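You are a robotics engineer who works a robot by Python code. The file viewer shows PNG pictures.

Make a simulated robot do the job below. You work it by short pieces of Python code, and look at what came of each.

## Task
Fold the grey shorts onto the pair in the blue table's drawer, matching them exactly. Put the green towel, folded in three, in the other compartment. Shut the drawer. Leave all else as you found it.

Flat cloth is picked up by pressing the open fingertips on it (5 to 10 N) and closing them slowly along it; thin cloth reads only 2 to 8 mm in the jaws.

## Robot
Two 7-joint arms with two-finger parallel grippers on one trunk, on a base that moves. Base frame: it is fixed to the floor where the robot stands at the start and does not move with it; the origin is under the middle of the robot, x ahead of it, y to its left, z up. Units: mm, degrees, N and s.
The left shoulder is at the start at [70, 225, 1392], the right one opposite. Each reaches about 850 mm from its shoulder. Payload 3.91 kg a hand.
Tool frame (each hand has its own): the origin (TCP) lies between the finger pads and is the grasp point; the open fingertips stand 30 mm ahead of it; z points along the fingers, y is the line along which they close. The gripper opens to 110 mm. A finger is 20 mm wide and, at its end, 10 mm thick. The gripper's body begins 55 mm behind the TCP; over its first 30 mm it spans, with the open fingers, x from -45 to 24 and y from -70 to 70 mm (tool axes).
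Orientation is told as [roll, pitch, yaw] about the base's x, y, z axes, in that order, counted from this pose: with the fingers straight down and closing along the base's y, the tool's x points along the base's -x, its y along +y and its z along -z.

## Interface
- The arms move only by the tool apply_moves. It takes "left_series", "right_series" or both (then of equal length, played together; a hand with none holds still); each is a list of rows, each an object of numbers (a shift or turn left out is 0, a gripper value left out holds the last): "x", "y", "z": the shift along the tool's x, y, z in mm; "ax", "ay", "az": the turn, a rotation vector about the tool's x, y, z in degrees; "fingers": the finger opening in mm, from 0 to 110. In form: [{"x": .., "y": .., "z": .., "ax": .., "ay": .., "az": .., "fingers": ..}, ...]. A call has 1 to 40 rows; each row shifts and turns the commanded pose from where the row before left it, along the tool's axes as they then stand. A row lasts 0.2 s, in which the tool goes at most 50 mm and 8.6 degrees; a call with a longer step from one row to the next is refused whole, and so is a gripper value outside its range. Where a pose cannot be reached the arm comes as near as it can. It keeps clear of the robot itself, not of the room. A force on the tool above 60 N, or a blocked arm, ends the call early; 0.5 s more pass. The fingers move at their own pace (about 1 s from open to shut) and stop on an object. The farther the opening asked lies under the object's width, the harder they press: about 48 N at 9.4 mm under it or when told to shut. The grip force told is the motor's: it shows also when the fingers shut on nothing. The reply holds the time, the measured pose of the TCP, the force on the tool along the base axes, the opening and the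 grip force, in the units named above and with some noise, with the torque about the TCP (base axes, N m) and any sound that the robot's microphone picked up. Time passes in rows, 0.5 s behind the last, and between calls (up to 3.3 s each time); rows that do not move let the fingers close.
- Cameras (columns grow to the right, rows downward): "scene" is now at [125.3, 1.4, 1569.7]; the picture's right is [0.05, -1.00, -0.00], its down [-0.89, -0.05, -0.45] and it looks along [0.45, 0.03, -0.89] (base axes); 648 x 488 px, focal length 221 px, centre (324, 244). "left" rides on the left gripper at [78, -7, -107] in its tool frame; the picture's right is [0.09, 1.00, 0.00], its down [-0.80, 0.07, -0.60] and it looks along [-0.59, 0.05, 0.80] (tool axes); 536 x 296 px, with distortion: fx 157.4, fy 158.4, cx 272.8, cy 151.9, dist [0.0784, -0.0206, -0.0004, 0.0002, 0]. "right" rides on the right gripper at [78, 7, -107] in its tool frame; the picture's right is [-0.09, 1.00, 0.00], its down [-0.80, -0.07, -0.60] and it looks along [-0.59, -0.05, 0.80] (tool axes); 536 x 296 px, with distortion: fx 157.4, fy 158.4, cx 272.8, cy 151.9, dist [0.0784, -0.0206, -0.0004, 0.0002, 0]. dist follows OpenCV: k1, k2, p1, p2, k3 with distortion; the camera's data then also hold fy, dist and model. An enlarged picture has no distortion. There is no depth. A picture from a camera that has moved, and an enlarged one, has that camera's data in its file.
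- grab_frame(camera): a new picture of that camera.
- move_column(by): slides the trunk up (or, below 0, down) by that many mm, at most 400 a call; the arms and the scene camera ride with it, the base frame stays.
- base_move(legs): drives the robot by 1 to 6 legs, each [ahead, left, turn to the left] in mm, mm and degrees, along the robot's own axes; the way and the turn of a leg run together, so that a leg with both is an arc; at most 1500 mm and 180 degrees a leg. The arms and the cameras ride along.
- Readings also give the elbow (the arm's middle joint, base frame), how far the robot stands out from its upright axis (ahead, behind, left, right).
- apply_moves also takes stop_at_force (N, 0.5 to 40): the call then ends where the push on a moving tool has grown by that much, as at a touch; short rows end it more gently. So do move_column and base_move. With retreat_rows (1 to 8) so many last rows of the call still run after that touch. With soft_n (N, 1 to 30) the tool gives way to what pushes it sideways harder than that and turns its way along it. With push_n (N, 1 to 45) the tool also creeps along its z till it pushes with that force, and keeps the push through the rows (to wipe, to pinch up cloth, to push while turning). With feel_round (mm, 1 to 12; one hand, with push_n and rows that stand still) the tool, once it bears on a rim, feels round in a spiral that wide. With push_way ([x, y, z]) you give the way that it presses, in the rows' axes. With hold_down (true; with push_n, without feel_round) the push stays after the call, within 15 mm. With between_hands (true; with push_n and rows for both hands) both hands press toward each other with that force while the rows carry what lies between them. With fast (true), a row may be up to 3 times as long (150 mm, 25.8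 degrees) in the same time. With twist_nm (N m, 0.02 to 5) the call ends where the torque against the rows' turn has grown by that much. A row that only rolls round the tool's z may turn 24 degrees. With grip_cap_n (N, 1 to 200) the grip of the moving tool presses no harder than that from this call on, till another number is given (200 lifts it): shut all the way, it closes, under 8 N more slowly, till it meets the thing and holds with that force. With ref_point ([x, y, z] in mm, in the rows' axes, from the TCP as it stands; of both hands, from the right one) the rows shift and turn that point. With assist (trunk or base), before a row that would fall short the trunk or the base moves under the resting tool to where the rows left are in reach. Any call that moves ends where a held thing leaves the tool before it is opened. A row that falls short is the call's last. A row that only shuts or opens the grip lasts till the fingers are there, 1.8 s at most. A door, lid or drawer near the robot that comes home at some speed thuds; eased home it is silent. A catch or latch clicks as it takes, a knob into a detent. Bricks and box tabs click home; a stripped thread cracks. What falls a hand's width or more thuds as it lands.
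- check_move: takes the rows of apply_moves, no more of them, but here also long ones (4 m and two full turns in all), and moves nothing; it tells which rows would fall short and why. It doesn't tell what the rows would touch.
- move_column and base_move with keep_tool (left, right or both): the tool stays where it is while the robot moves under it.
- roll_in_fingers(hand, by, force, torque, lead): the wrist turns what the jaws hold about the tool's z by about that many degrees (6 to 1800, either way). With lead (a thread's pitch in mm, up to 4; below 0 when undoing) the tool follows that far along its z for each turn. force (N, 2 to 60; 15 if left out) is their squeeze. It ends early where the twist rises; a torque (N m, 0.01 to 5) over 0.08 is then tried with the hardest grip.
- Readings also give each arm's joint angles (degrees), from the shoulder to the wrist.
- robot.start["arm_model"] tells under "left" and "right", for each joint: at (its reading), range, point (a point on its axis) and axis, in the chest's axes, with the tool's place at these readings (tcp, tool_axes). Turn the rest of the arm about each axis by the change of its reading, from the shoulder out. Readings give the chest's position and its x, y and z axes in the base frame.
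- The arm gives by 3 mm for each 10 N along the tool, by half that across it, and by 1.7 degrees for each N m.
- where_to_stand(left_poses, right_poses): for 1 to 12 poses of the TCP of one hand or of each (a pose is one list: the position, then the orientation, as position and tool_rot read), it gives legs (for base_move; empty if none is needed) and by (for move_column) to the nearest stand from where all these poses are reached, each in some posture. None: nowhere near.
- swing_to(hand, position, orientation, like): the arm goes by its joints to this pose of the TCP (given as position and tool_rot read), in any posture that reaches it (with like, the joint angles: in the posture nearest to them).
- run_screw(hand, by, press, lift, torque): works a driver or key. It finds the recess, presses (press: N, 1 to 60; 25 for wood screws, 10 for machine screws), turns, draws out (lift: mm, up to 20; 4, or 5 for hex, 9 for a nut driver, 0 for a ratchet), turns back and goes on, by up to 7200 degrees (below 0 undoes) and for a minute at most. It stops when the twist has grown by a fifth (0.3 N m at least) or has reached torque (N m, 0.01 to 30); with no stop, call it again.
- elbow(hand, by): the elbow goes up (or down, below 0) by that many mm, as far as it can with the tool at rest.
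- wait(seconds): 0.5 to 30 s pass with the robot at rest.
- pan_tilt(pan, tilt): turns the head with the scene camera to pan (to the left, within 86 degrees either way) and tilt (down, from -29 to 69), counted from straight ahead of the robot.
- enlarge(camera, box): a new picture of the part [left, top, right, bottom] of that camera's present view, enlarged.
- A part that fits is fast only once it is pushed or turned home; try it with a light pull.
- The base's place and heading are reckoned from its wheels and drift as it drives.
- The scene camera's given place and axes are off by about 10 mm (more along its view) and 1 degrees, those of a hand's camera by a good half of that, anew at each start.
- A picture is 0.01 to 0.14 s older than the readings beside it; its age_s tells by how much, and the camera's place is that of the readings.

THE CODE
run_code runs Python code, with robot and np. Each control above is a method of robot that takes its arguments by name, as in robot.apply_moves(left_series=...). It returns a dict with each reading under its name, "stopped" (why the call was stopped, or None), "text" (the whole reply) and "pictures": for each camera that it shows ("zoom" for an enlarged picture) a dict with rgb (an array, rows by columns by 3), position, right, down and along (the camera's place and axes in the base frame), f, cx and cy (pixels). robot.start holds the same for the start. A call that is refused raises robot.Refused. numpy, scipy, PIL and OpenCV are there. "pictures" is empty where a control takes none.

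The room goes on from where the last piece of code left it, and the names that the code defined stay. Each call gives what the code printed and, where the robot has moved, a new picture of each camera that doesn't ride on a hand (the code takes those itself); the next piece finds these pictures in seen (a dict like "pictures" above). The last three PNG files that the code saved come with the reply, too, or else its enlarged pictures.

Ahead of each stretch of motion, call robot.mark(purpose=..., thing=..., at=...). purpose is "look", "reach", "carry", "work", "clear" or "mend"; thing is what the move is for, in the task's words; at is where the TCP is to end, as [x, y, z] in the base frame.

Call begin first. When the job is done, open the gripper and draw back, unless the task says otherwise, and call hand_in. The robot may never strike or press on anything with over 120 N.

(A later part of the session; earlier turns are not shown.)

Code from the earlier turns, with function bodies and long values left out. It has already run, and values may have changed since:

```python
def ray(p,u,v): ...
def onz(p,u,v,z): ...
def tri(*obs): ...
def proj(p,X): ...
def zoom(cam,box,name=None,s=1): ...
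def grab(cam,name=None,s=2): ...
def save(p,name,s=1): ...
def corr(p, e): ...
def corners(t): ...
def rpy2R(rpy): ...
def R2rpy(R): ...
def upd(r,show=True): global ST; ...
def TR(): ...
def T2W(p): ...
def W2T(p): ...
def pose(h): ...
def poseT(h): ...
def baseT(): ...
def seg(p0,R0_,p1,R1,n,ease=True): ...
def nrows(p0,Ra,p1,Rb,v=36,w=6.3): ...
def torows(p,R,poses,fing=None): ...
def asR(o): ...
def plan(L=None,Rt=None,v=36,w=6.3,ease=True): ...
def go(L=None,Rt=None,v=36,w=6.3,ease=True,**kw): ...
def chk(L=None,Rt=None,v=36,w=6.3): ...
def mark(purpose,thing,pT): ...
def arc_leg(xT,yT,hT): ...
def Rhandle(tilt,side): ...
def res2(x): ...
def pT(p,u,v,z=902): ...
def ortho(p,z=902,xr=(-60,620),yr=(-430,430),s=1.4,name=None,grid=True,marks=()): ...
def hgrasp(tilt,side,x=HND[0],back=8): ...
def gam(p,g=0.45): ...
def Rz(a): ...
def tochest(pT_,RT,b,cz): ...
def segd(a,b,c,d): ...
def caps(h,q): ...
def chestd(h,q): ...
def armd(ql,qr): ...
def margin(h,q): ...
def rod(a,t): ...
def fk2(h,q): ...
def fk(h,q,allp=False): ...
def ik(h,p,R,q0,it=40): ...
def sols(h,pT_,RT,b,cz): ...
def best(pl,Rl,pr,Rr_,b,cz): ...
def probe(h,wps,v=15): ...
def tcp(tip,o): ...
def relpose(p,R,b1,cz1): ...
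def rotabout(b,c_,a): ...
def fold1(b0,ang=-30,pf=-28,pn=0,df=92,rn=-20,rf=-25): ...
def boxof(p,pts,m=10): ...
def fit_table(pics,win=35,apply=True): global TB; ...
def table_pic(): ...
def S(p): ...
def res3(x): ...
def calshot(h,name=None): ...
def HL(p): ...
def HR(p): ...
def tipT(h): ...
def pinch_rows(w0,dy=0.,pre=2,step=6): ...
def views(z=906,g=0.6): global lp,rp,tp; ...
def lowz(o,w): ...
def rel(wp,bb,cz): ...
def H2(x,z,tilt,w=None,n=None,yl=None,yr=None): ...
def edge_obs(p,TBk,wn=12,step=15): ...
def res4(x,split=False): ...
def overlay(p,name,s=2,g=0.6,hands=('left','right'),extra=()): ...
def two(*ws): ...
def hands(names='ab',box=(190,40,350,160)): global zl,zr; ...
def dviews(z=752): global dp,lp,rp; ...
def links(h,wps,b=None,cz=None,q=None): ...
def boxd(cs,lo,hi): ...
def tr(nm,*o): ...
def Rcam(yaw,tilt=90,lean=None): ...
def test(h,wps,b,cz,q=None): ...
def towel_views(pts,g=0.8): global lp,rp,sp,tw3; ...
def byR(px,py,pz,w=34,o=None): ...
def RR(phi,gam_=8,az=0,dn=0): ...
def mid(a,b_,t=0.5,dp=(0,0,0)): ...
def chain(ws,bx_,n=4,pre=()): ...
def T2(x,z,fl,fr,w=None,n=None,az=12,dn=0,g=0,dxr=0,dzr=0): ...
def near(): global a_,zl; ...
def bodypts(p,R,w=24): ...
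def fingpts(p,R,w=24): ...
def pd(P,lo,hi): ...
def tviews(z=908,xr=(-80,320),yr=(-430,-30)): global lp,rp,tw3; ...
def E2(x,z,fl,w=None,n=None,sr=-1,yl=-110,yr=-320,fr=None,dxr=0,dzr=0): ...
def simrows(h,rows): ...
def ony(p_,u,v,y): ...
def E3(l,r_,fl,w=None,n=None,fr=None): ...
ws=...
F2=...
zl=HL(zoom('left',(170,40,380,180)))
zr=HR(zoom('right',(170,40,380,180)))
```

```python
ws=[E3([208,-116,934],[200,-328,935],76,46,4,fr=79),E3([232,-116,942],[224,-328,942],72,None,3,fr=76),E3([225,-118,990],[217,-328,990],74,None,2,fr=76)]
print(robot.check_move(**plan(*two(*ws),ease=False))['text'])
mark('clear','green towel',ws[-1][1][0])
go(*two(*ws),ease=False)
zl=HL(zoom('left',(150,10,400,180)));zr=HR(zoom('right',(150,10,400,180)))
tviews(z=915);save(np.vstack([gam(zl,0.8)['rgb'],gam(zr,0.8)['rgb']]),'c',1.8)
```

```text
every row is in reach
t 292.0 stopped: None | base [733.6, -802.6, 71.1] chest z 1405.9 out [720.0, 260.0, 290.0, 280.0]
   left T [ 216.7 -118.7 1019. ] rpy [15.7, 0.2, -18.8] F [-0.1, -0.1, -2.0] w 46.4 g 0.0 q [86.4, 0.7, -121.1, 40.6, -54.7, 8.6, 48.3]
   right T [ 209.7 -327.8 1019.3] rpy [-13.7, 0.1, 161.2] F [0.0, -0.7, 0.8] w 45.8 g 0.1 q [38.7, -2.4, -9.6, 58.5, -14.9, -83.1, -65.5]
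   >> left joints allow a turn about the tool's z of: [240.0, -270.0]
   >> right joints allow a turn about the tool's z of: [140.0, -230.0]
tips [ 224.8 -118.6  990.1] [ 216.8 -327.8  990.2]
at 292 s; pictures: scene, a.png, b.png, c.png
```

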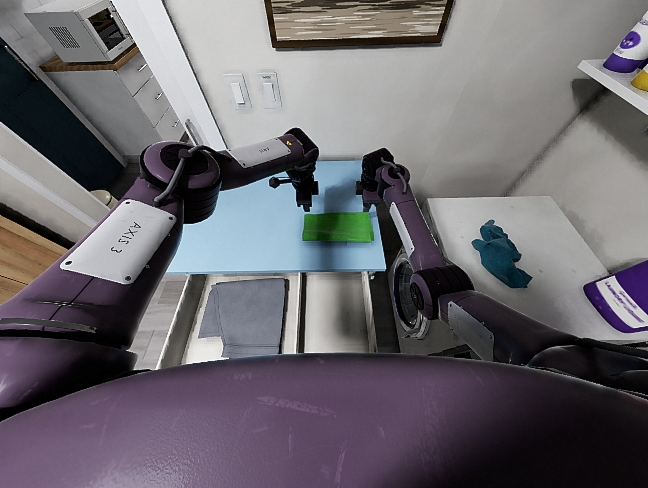

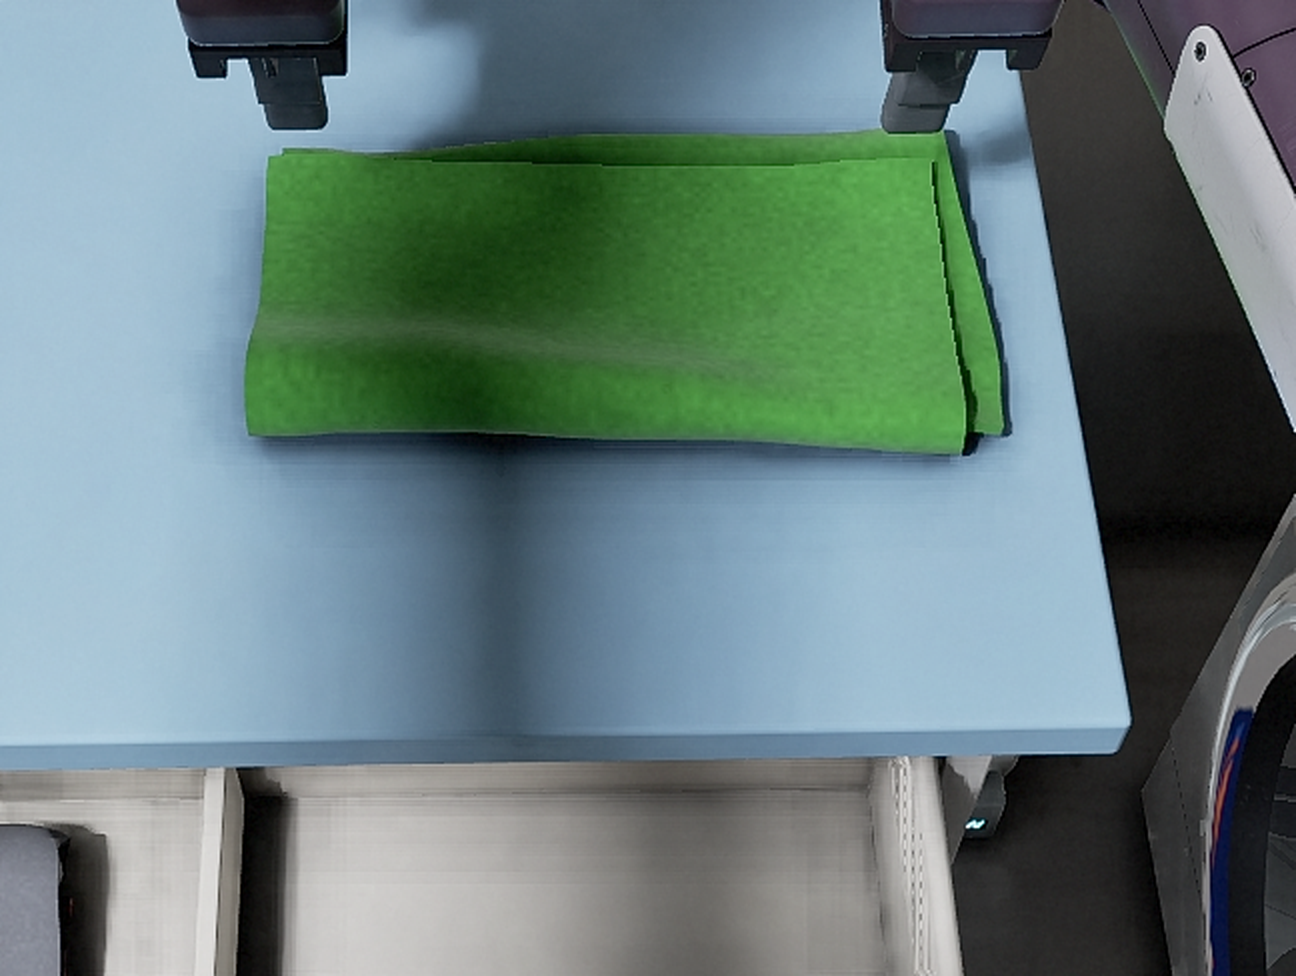

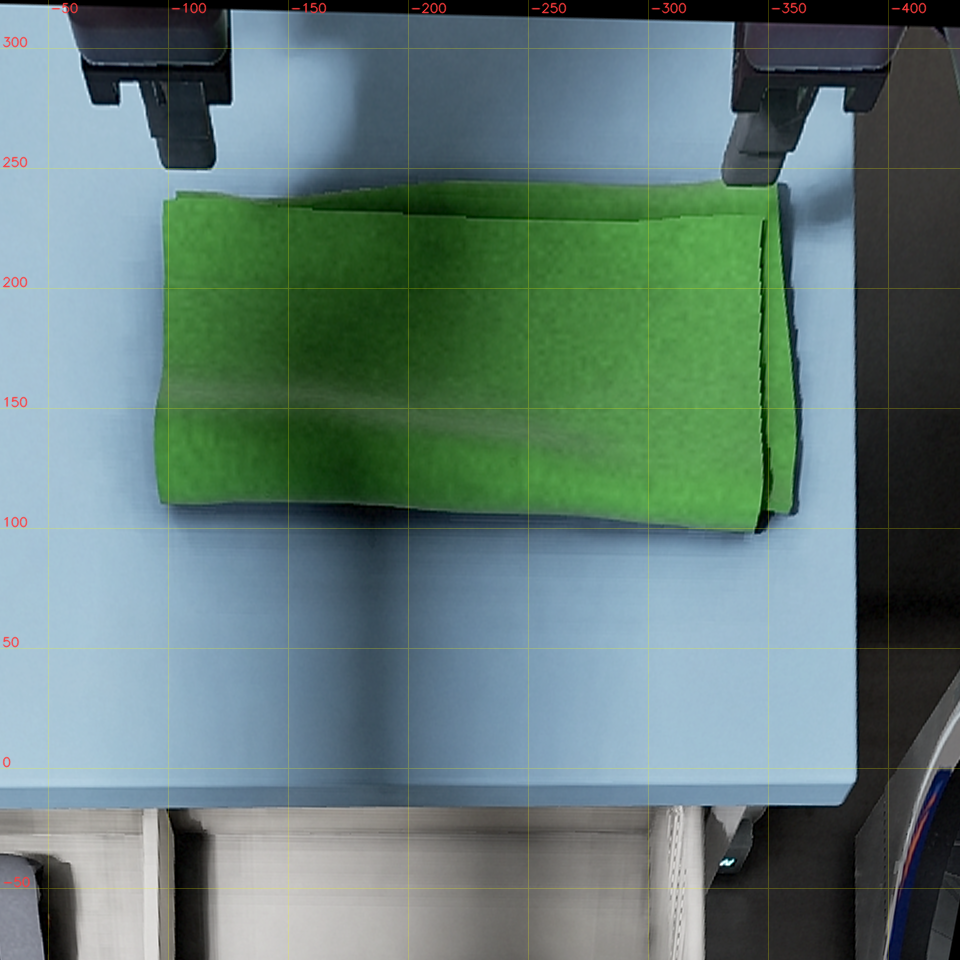

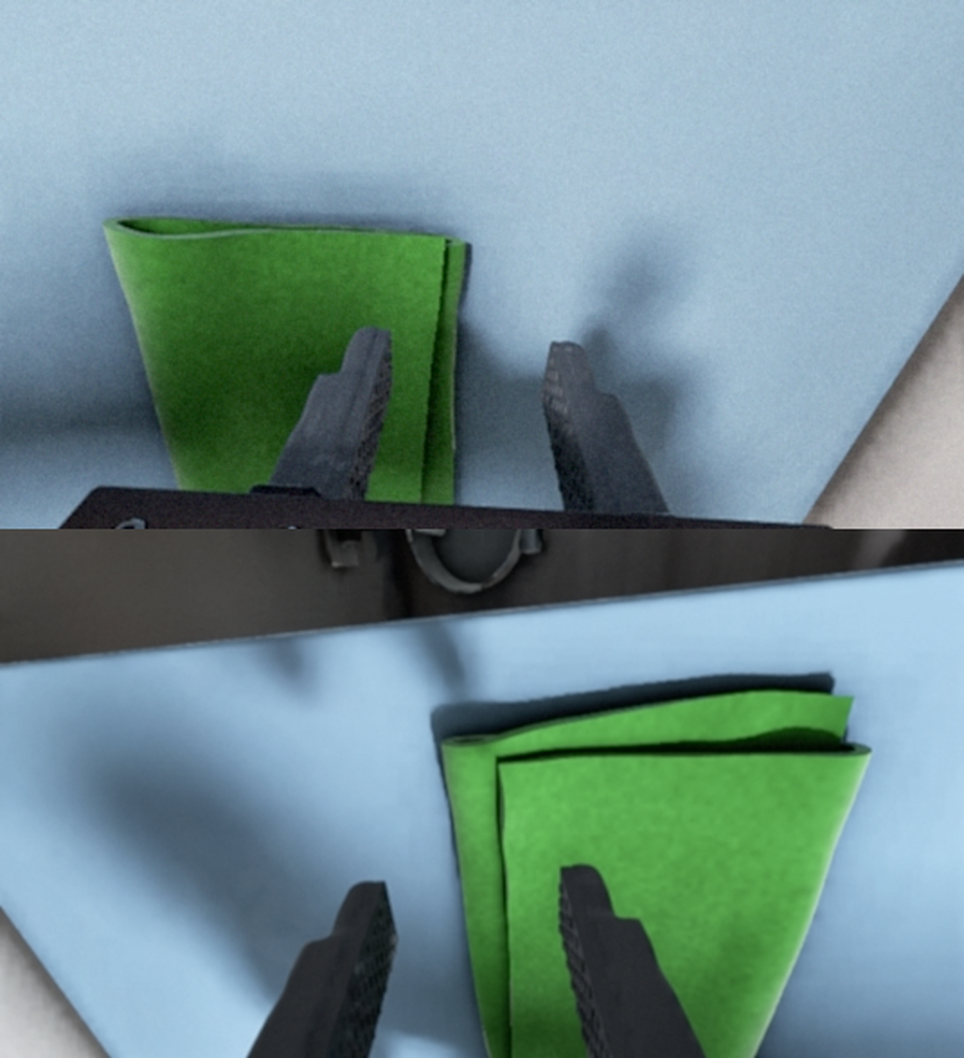

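```python
def PL(t,tl=78):
    c_=np.array([170,-228,913.])*(1-t)+np.array([95,-204,913.])*t
    return tcp(c_,Rz(91*t)@Rcam(90,tl,-90))
Lp=[tcp([172,-226,960],Rcam(90,78,-90))+(64,5),PL(0)+(None,2),PL(0.5)+(None,4),PL(1)+(None,4),tcp([100,-190,990],Rcam(175,76,0))+(None,2),tcp([80,-20,1030],Rcam(175,70,0))+(None,3)]
Rp=[tcp([60,-350,1010],Rhandle(55,-1))+(54,5),tcp([-30,-340,980],Rhandle(40,-1))+(None,2),tcp([-70,-280,940],Rhandle(28,-1))+(None,4),tcp([-75,-215,925],Rhandle(22,-1))+(None,4),tcp([-60,-204,910],Rhandle(18,-1))+(None,2),tcp([-3,-204,908],Rhandle(18,-1))+(None,3)]
print(robot.check_move(**plan(Lp,Rp,ease=False))['text'])
test('left',Lp,baseT(),1405);test('right',Rp,baseT(),1405)
print([round(armd(a[0],b_[0])) for a,b_ in zip(links('left',Lp),links('right',Rp))])
```

```text
every row is in reach
   left [ 172. -226.  960.] [  77.  -19. -143.   15.  -37.   52.   70.] e 33.7 m 4 chest 138
   left [ 170. -228.  913.] [  71.  -18. -143.   12.  -18.   55.   86.] e 73.0 m 4 chest 130
   left [ 132. -216.  913.] [  75.   -4. -114.   41.  -52.    6.   97.] e 0.0 m 19 chest 158
   left [  95. -204.  913.] [  70.    1. -101.   54.  -62.  -19.  142.] e 0.2 m 22 chest 160
   left [ 100. -190.  990.] [ 78.   8. -98.  68. -70. -19. 143.] e 0.2 m 14 chest 183
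   left [  80.  -20. 1030.] [ 82.  43. -98.  99. -66. -24. 137.] e 0.0 m 18 chest 229
   right [  60. -350. 1010.] [ -1.  19. -19. 113. -11. -73. -53.] e 0.0 m 31 chest 75
   right [ -30. -340.  980.] [  1.  46. -64. 121.  48. -51. -61.] e 0.0 m 23 chest 16
   right [ -70. -280.  940.] [  8.  32. -88. 104.  76. -34. -68.] e 0.0 m 8 chest 46
   right [ -75. -215.  925.] [  6.  18. -90.  89.  80. -26. -69.] e 0.3 m 4 chest 46
   right [ -60. -204.  910.] [  7.  13. -90.  79.  79. -22. -63.] e 0.0 m 5 chest 53
   right [  -3. -204.  908.] [ 11.  12. -86.  75.  71. -25. -59.] e 0.0 m 13 chest 50
[82, 126, 129, 83, 122, 165]
at 292 s; pictures: scene
```

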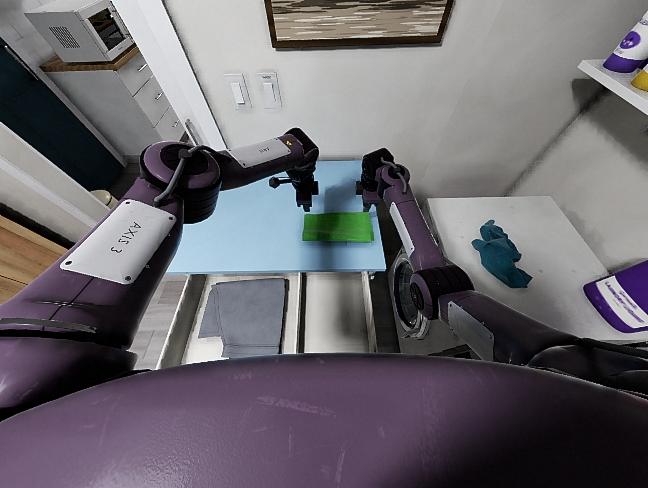

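```python
def PL(t,z=914,tl=71):
    c_=np.array([182,-194,z])*(1-t)+np.array([62,-196,z])*t
    return tcp(c_,Rz(91*t)@Rcam(90,tl,-90))
Lp=[tcp([186,-180,960],Rcam(90,73,-85))+(56,5),PL(0,921)+(None,4)]
Rp=[tcp([90,-345,1010],Rhandle(58,-1))+(54,5),tcp([-25,-345,985],Rhandle(42,-1))+(None,4)]
print(robot.check_move(**plan(Lp+[PL(0)+(None,1),PL(0.5)+(None,6),PL(1)+(None,6)],Rp,ease=False))['text'])
test('left',Lp+[PL(0),PL(.5),PL(1)],baseT(),1405)
print([round(armd(a[0],links('right',Rp)[-1][0])) for a in links('left',Lp+[PL(0),PL(.5),PL(1)])])
```

```text
every row is in reach
   left [ 186. -180.  960.] [  76.  -12. -134.   12.  -47.   46.   49.] e 0.2 m 10 chest 145
   left [ 182. -194.  921.] [  73.  -11. -143.   16.  -22.   52.   73.] e 24.7 m 4 chest 142
   left [ 182. -194.  914.] [  68.  -15. -143.    6.  -24.   56.   70.] e 42.7 m 4 chest 127
   left [ 122. -195.  914.] [ 54.  12. -69.  57. -57. -30.  68.] e 0.0 m 27 chest 153
   left [  62. -196.  914.] [ 41.  10. -60.  72. -60. -62. 115.] e 0.0 m 24 chest 117
[211, 181, 158, 118, 67]
at 292 s; pictures: scene
```

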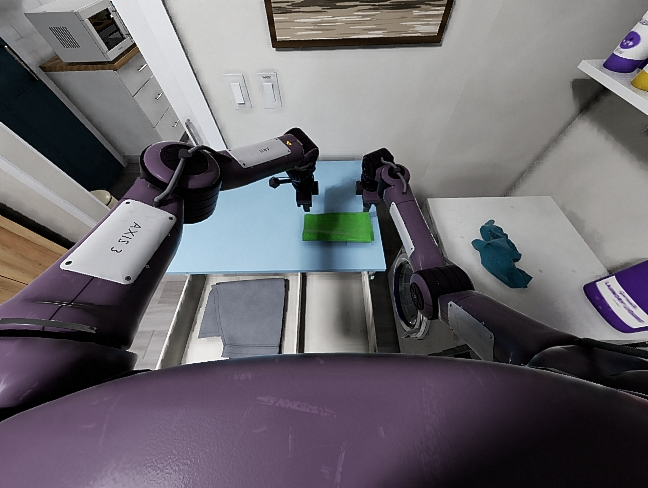

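```python
def PL(t,z=914,tl=70):
    c_=np.array([181,-190,z])*(1-t)+np.array([58,-197,z])*t
    return tcp(c_,Rz(91*t)@Rcam(115,tl,-65))
Lp=[tcp([188,-178,958],Rcam(110,73,-55))+(58,5),PL(0,922)+(None,4)]
print(robot.check_move(**plan(Lp+[PL(0)+(None,1),PL(0.5)+(None,6),PL(1)+(None,6)],Rp,ease=False))['text'])
test('left',Lp+[PL(0),PL(.5),PL(1)],baseT(),1405)
print([round(armd(a[0],links('right',Rp)[-1][0])) for a in links('left',Lp+[PL(0),PL(.5),PL(1)])])
```

```text
every row is in reach
   left [ 188. -178.  958.] [  78.    1. -110.   35.  -52.   13.   62.] e 0.0 m 24 chest 169
   left [ 181. -190.  922.] [  73.   -3. -110.   26.  -48.   18.   63.] e 0.2 m 20 chest 155
   left [ 181. -190.  914.] [  71.   -5. -111.   23.  -47.   20.   63.] e 0.0 m 18 chest 150
   left [ 120. -194.  914.] [ 58.  12. -81.  62. -54. -34. 103.] e 0.0 m 30 chest 161
   left [  58. -197.  914.] [ 47.   3. -66.  63. -70. -65. 152.] e 0.0 m 14 chest 113
[191, 176, 176, 106, 49]
at 292 s; pictures: scene
```

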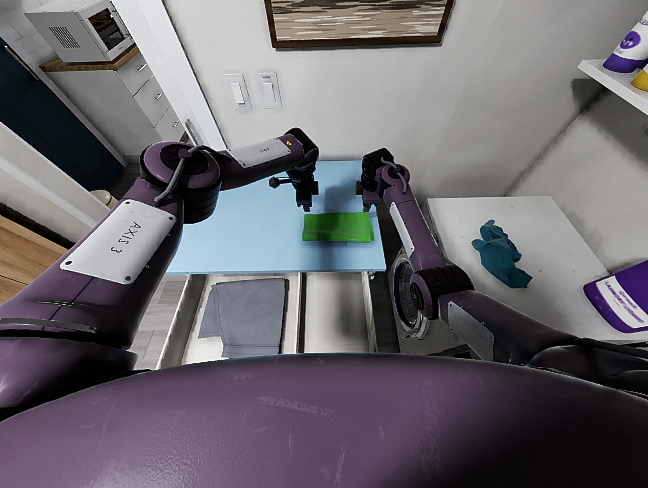

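```python
Rp=[tcp([85,-345,1010],Rhandle(58,-1))+(54,5),tcp([-40,-345,975],Rhandle(38,-1))+(None,5)]
Lp=[tcp([188,-178,958],Rcam(110,73,-55))+(58,5),PL(0,921)+(None,5)]
print(robot.check_move(**plan(Lp,Rp,ease=False))['text'])
mark('reach','green towel (to turn the folded stack)',PL(0,916)[0])
go(Lp,Rp,ease=False)
tviews(z=915)
```

```text
every row is in reach
t 294.5 stopped: None | base [733.6, -802.6, 71.1] chest z 1404.6 out [690.0, 260.0, 280.0, 500.0]
   left T [ 176.7 -181.5  949.1] rpy [-0.1, -20.0, 6.6] F [-1.0, -1.0, 0.2] w 58.3 g 0.0 q [73.1, 0.6, -106.8, 32.2, -48.6, 14.1, 63.5]
   right T [ -63.7 -344.8  992.5] rpy [-51.9, -0.4, 161.0] F [1.0, 0.4, 0.0] w 53.8 g 0.2 q [-4.8, 44.2, -61.8, 121.1, 52.7, -45.5, -66.8]
   >> left joints allow a turn about the tool's z of: [270.0, -210.0]
   >> right joints allow a turn about the tool's z of: [250.0, -120.0]
tips [ 181.  -190.8  920.9] [ -40.1 -344.8  974. ]
at 295 s; pictures: scene, a.png, b.png, c.png
```

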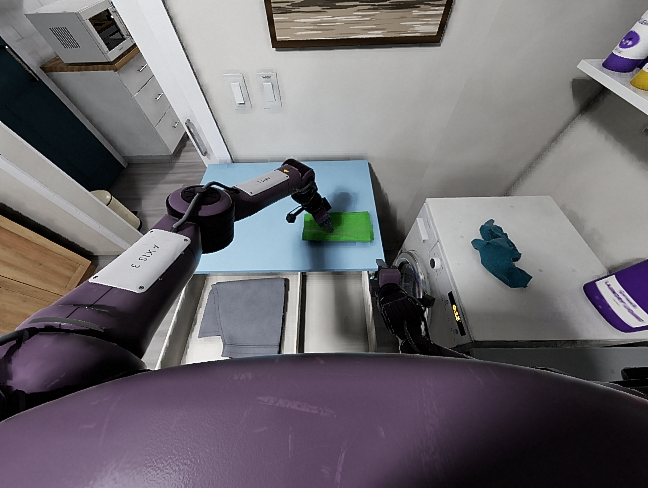

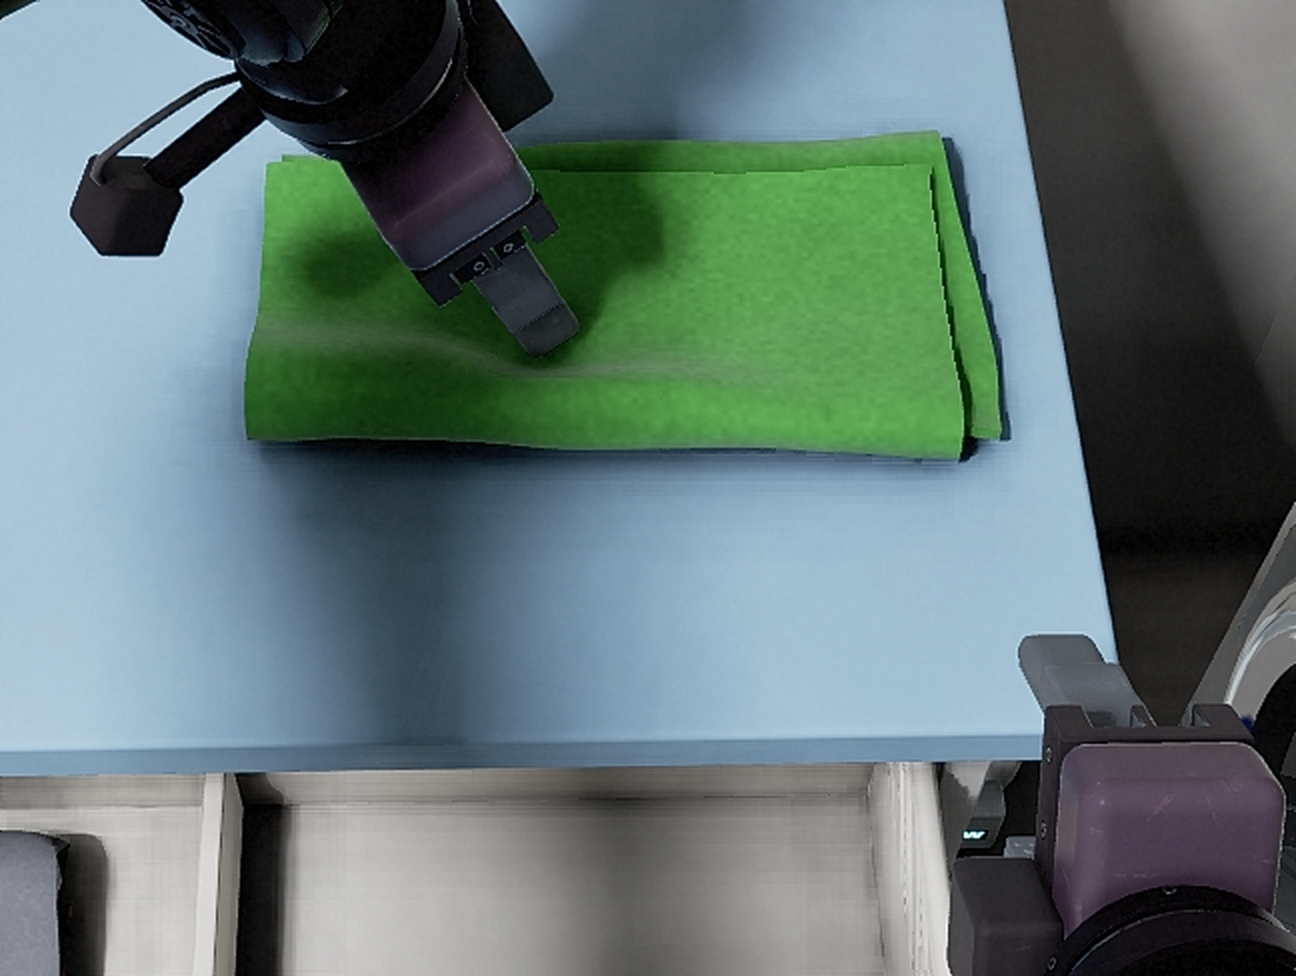

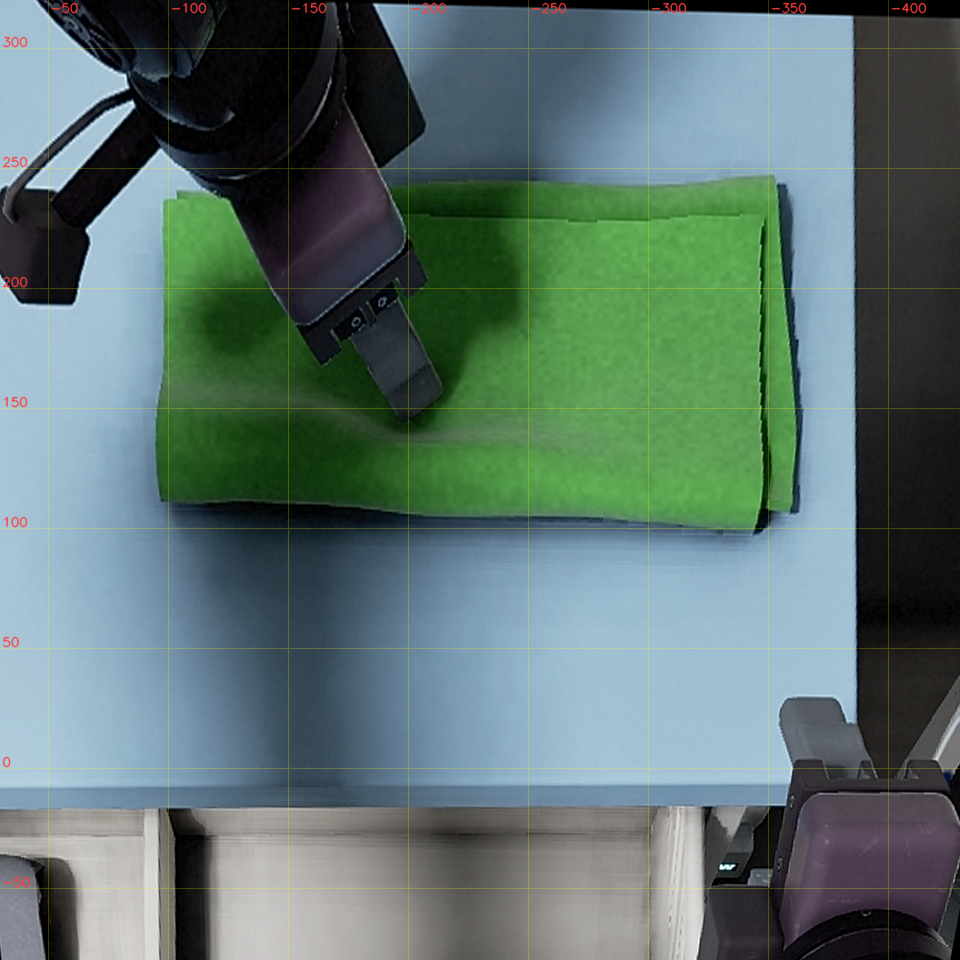

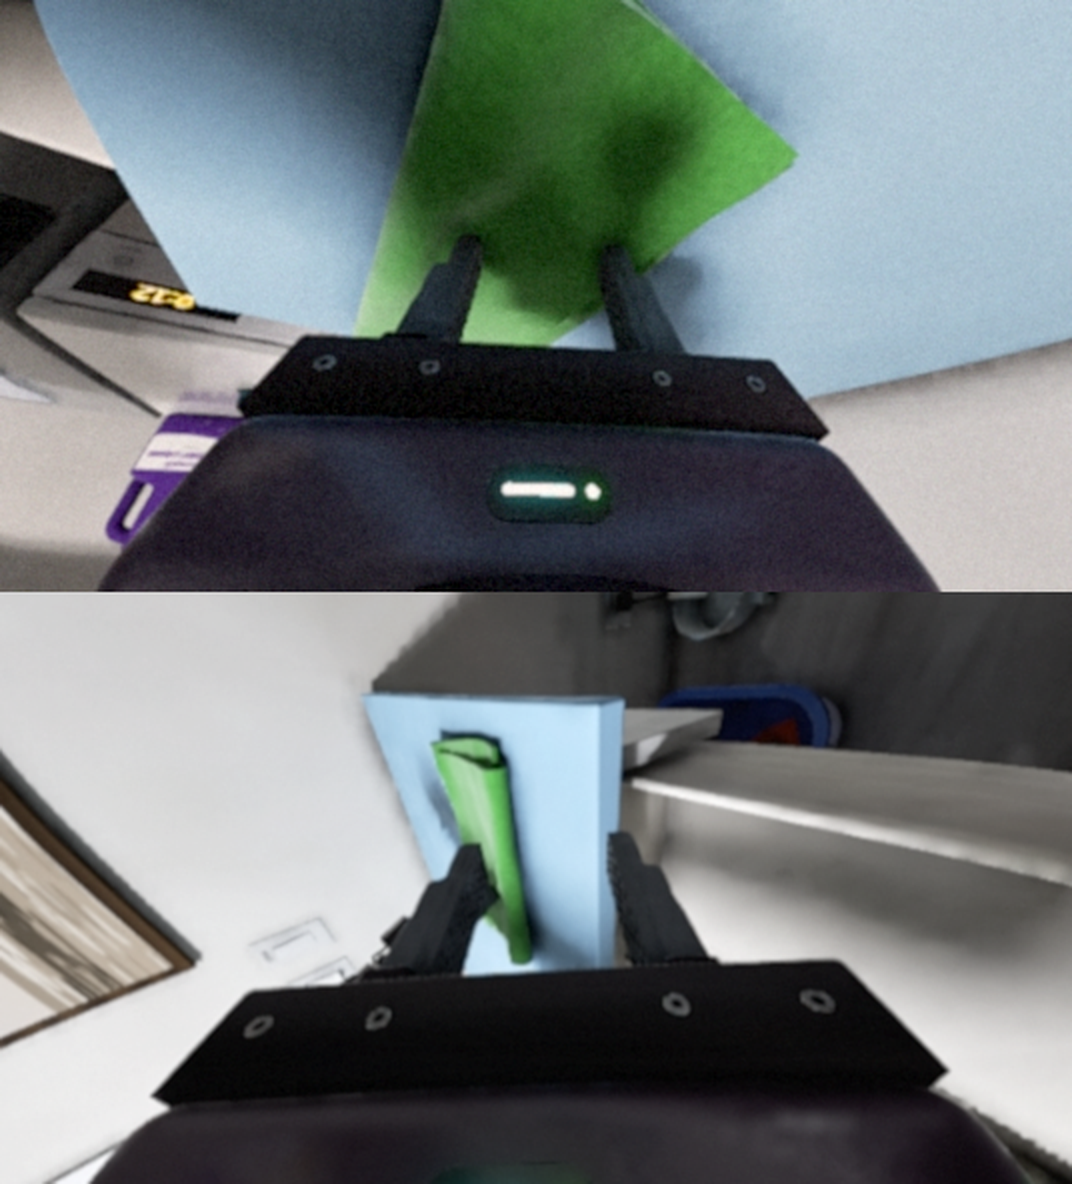

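```python
t0_=tipT('left');R0_=poseT('left')[1]
N=13;Ls=[(None,None,None,4)]
for k in range(1,N+1):
    t=k/N;t=0.6*t+0.4*(3*t*t-2*t**3)
    Ls.append(tcp(t0_*(1-t)+np.array([59,-197,t0_[2]])*t,Rz(91*t)@R0_)+(None,1))
s=plan(Ls,None,ease=False)
print(max(np.linalg.norm([r_.get(k,0) for k in('ax','ay','az')]) for r_ in s['left_series']))
mark('work','green towel (turn the folded stack lengthwise)',Ls[-1][0])
upd(robot.apply_moves(**s,push_n=7))
tviews(z=915)
```

```text
8.392025500437901
t 298.3 stopped: None | base [733.6, -802.6, 71.1] chest z 1404.7 out [550.0, 260.0, 300.0, 500.0]
   left T [  55.6 -207.9  938.7] rpy [-0.6, -20.8, 97.4] F [0.7, 3.8, 18.6] w 58.1 g 0.0 q [51.7, 3.5, -73.6, 62.0, -69.5, -58.9, 157.0]
   right T [ -65.2 -345.2  992.8] rpy [-52.3, -0.4, 161.0] F [0.5, 2.4, 0.6] w 53.8 g 0.0 q [-4.9, 44.2, -61.9, 120.9, 52.8, -44.9, -66.8]
   >> left joints allow a turn about the tool's z of: [360.0, -140.0]
tips [  65.3 -203.5  910.7] [ -41.4 -345.2  974.5]
at 298 s; pictures: scene, a.png, b.png, c.png
```

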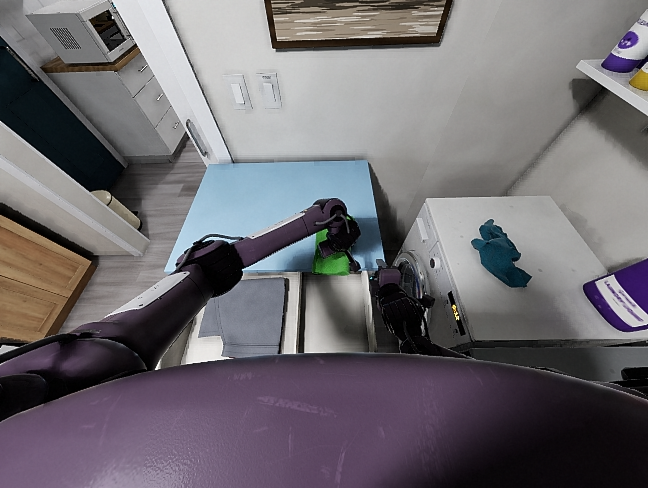

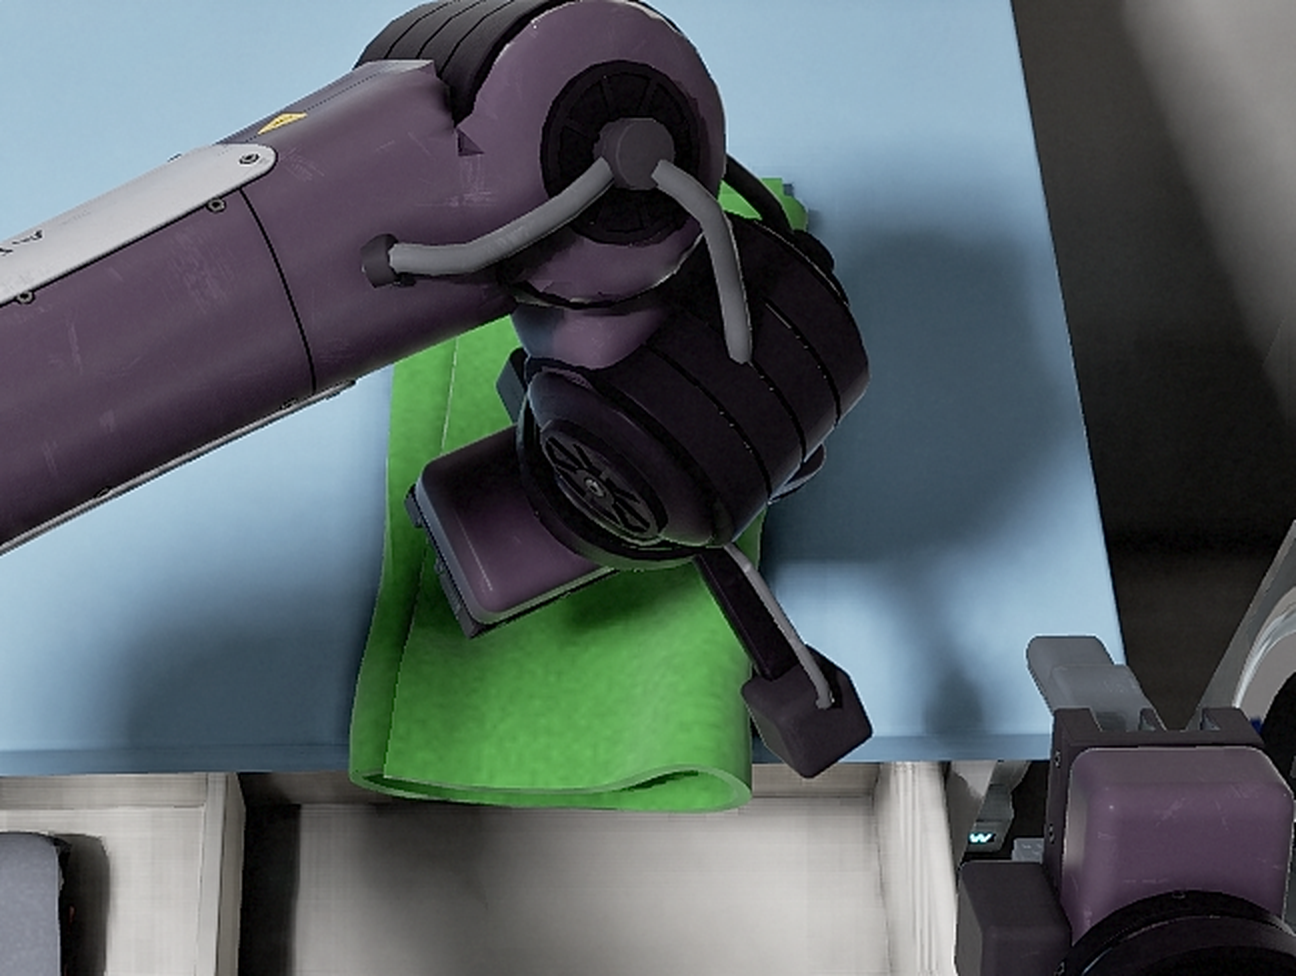

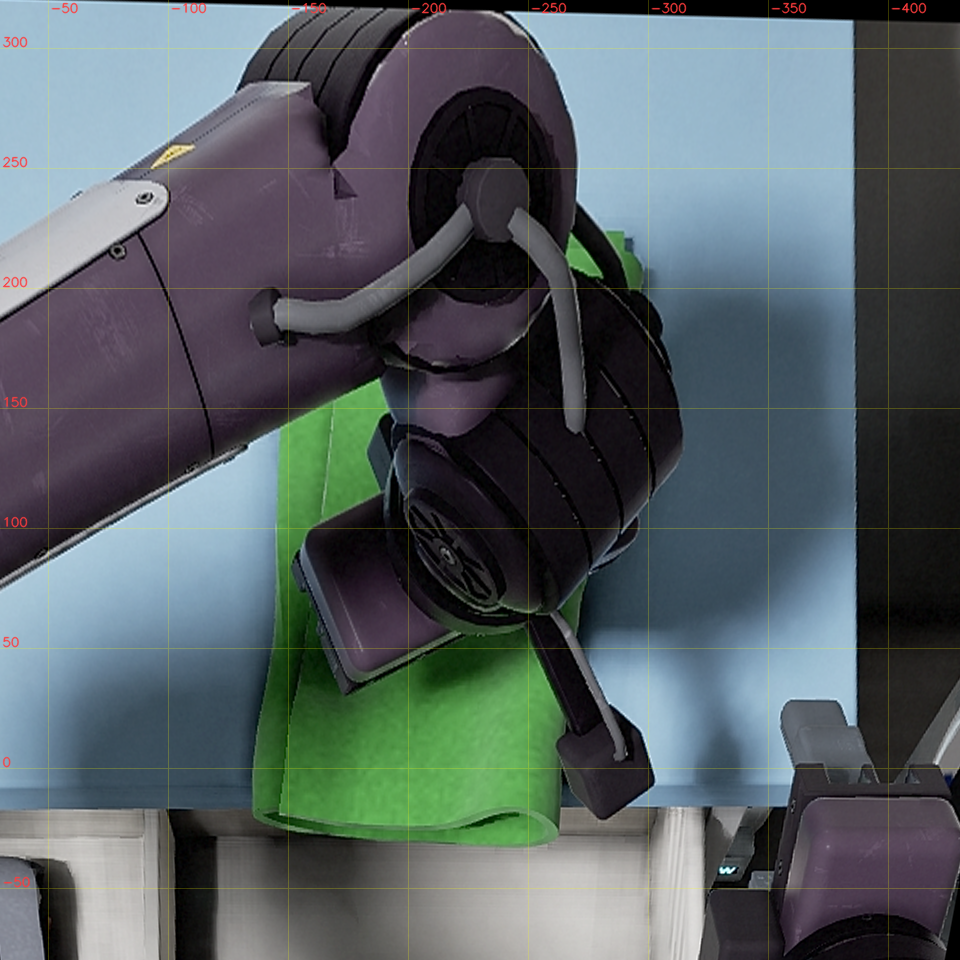

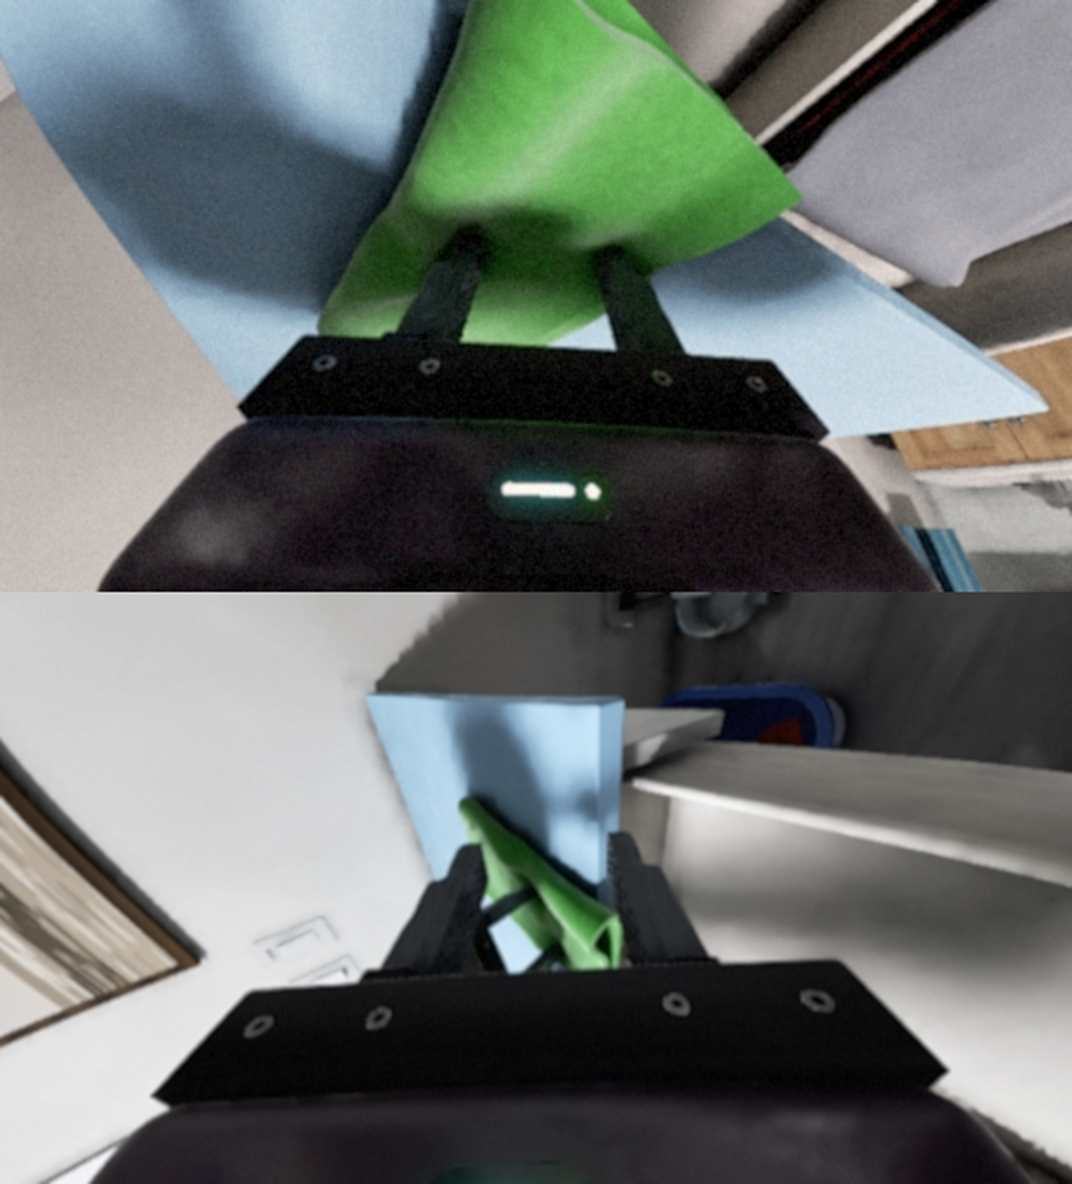

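```python
t0_=tipT('left');R0_=poseT('left')[1]
Ls=[(None,None,None,1),tcp(t0_+[-14,2,0],Rz(4.5)@R0_)+(None,4)]
upd(robot.apply_moves(**plan(Ls,None),push_n=6))
t0_=tipT('left');R0_=poseT('left')[1]
Ls=[tcp(t0_+[0,2,45],R0_)+(None,2),tcp([45,-120,1010],Rcam(185,68,10))+(None,4),tcp([10,60,1030],Rcam(150,62,0))+(None,5)]
Rs=[(None,None,None,2),(None,None,None,4),tcp([-62,-235,935],Rhandle(24,-1))+(None,5)]
print(robot.check_move(**plan(Ls,Rs+[tcp([-55,-200,912],Rhandle(20,-1))+(None,3),tcp([-3,-200,908],Rhandle(20,-1))+(None,3)],ease=False))['text'])
test('left',Ls,baseT(),1405)
```

```text
t 299.8 stopped: None | base [733.6, -802.6, 71.1] chest z 1404.6 out [540.0, 260.0, 300.0, 500.0]
   left T [  38.7 -207.8  939.4] rpy [-0.3, -20.6, 101.7] F [2.1, 3.9, 9.3] w 58.1 g 0.1 q [49.3, 2.6, -70.7, 63.2, -74.6, -63.2, 164.5]
   right T [ -65.1 -345.3  992.8] rpy [-52.3, -0.4, 161.0] F [0.5, 2.4, 0.6] w 53.8 g 0.1 q [-4.9, 44.2, -61.9, 121.0, 52.9, -44.9, -66.9]
   >> left joints allow a turn about the tool's z of: [360.0, -140.0]
every row is in reach
   left [  48. -201.  956.] [ 35.  -3. -42.  68. -80. -88. 150.] e 0.0 m 4 chest 64
   left [  45. -120. 1010.] [ 16.  -3. -14.  95. -80. -99.  98.] e 0.0 m 4 chest 17
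   left [  10.   60. 1030.] [  1.  -9.  25. 117. -80. -87.  24.] e 0.0 m 4 chest 12
at 300 s; pictures: scene
```

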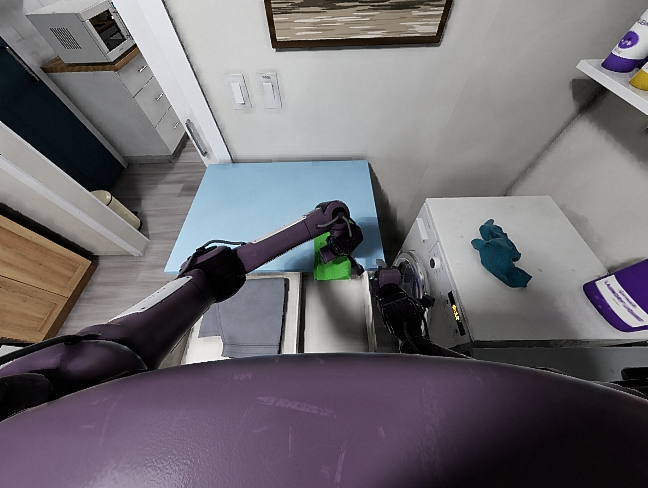

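```python
Ls=[tcp(t0_+[0,2,45],Rz(-4)@R0_)+(None,2),tcp([60,-90,1010],Rcam(160,66,0))+(None,7),tcp([70,70,1030],Rhandle(52,1))+(46,9)]
Rs=[(None,None,None,2),tcp([-50,-320,965],Rhandle(34,-1))+(None,7),tcp([-66,-200,915],Rhandle(21,-1))+(50,9)]
s=plan(Ls,Rs,ease=False)
print(max(np.linalg.norm([r_.get(k,0) for k in('ax','ay','az')]) for h in s.values() for r_ in h))
print(robot.check_move(**plan(Ls,Rs+[tcp([-3,-200,908],Rhandle(20,-1))+(None,3)],ease=False))['text'])
print([round(armd(a[0],b_[0])) for a,b_ in zip(links('left',Ls[1:]),links('right',Rs[1:]))])
mark('reach','green towel (end of the folded stack)',tcp([-3,-200,908],Rhandle(20,-1))[0])
upd(robot.apply_moves(**s))
zr=HR(zoom('right',(170,30,380,180)))
tviews(z=912);save(gam(zr,0.8),'c',2)
```

```text
7.91233960342957
every row is in reach
[152, 237]
t 304.9 stopped: None | base [733.6, -802.6, 71.1] chest z 1404.8 out [560.0, 260.0, 560.0, 340.0]
   left T [  50.9   73.  1047.2] rpy [37.4, -0.2, -18.4] F [-0.4, -0.9, -1.1] w 46.4 g 0.0 q [14.0, 57.8, -29.7, 113.6, -45.0, -48.0, 5.2]
   right T [ -92.6 -199.1  925.1] rpy [-68.9, 0.3, 161.1] F [2.4, 2.9, 1.7] w 49.8 g 0.0 q [-4.7, 11.9, -74.6, 85.3, 70.0, -14.4, -73.3]
   >> left joints allow a turn about the tool's z of: [190.0, -240.0]
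   >> right joints allow a turn about the tool's z of: [200.0, -100.0]
tips [  69.2   73.  1023.4] [ -64.6 -199.2  914.3]
at 305 s; pictures: scene, a.png, b.png, c.png
```

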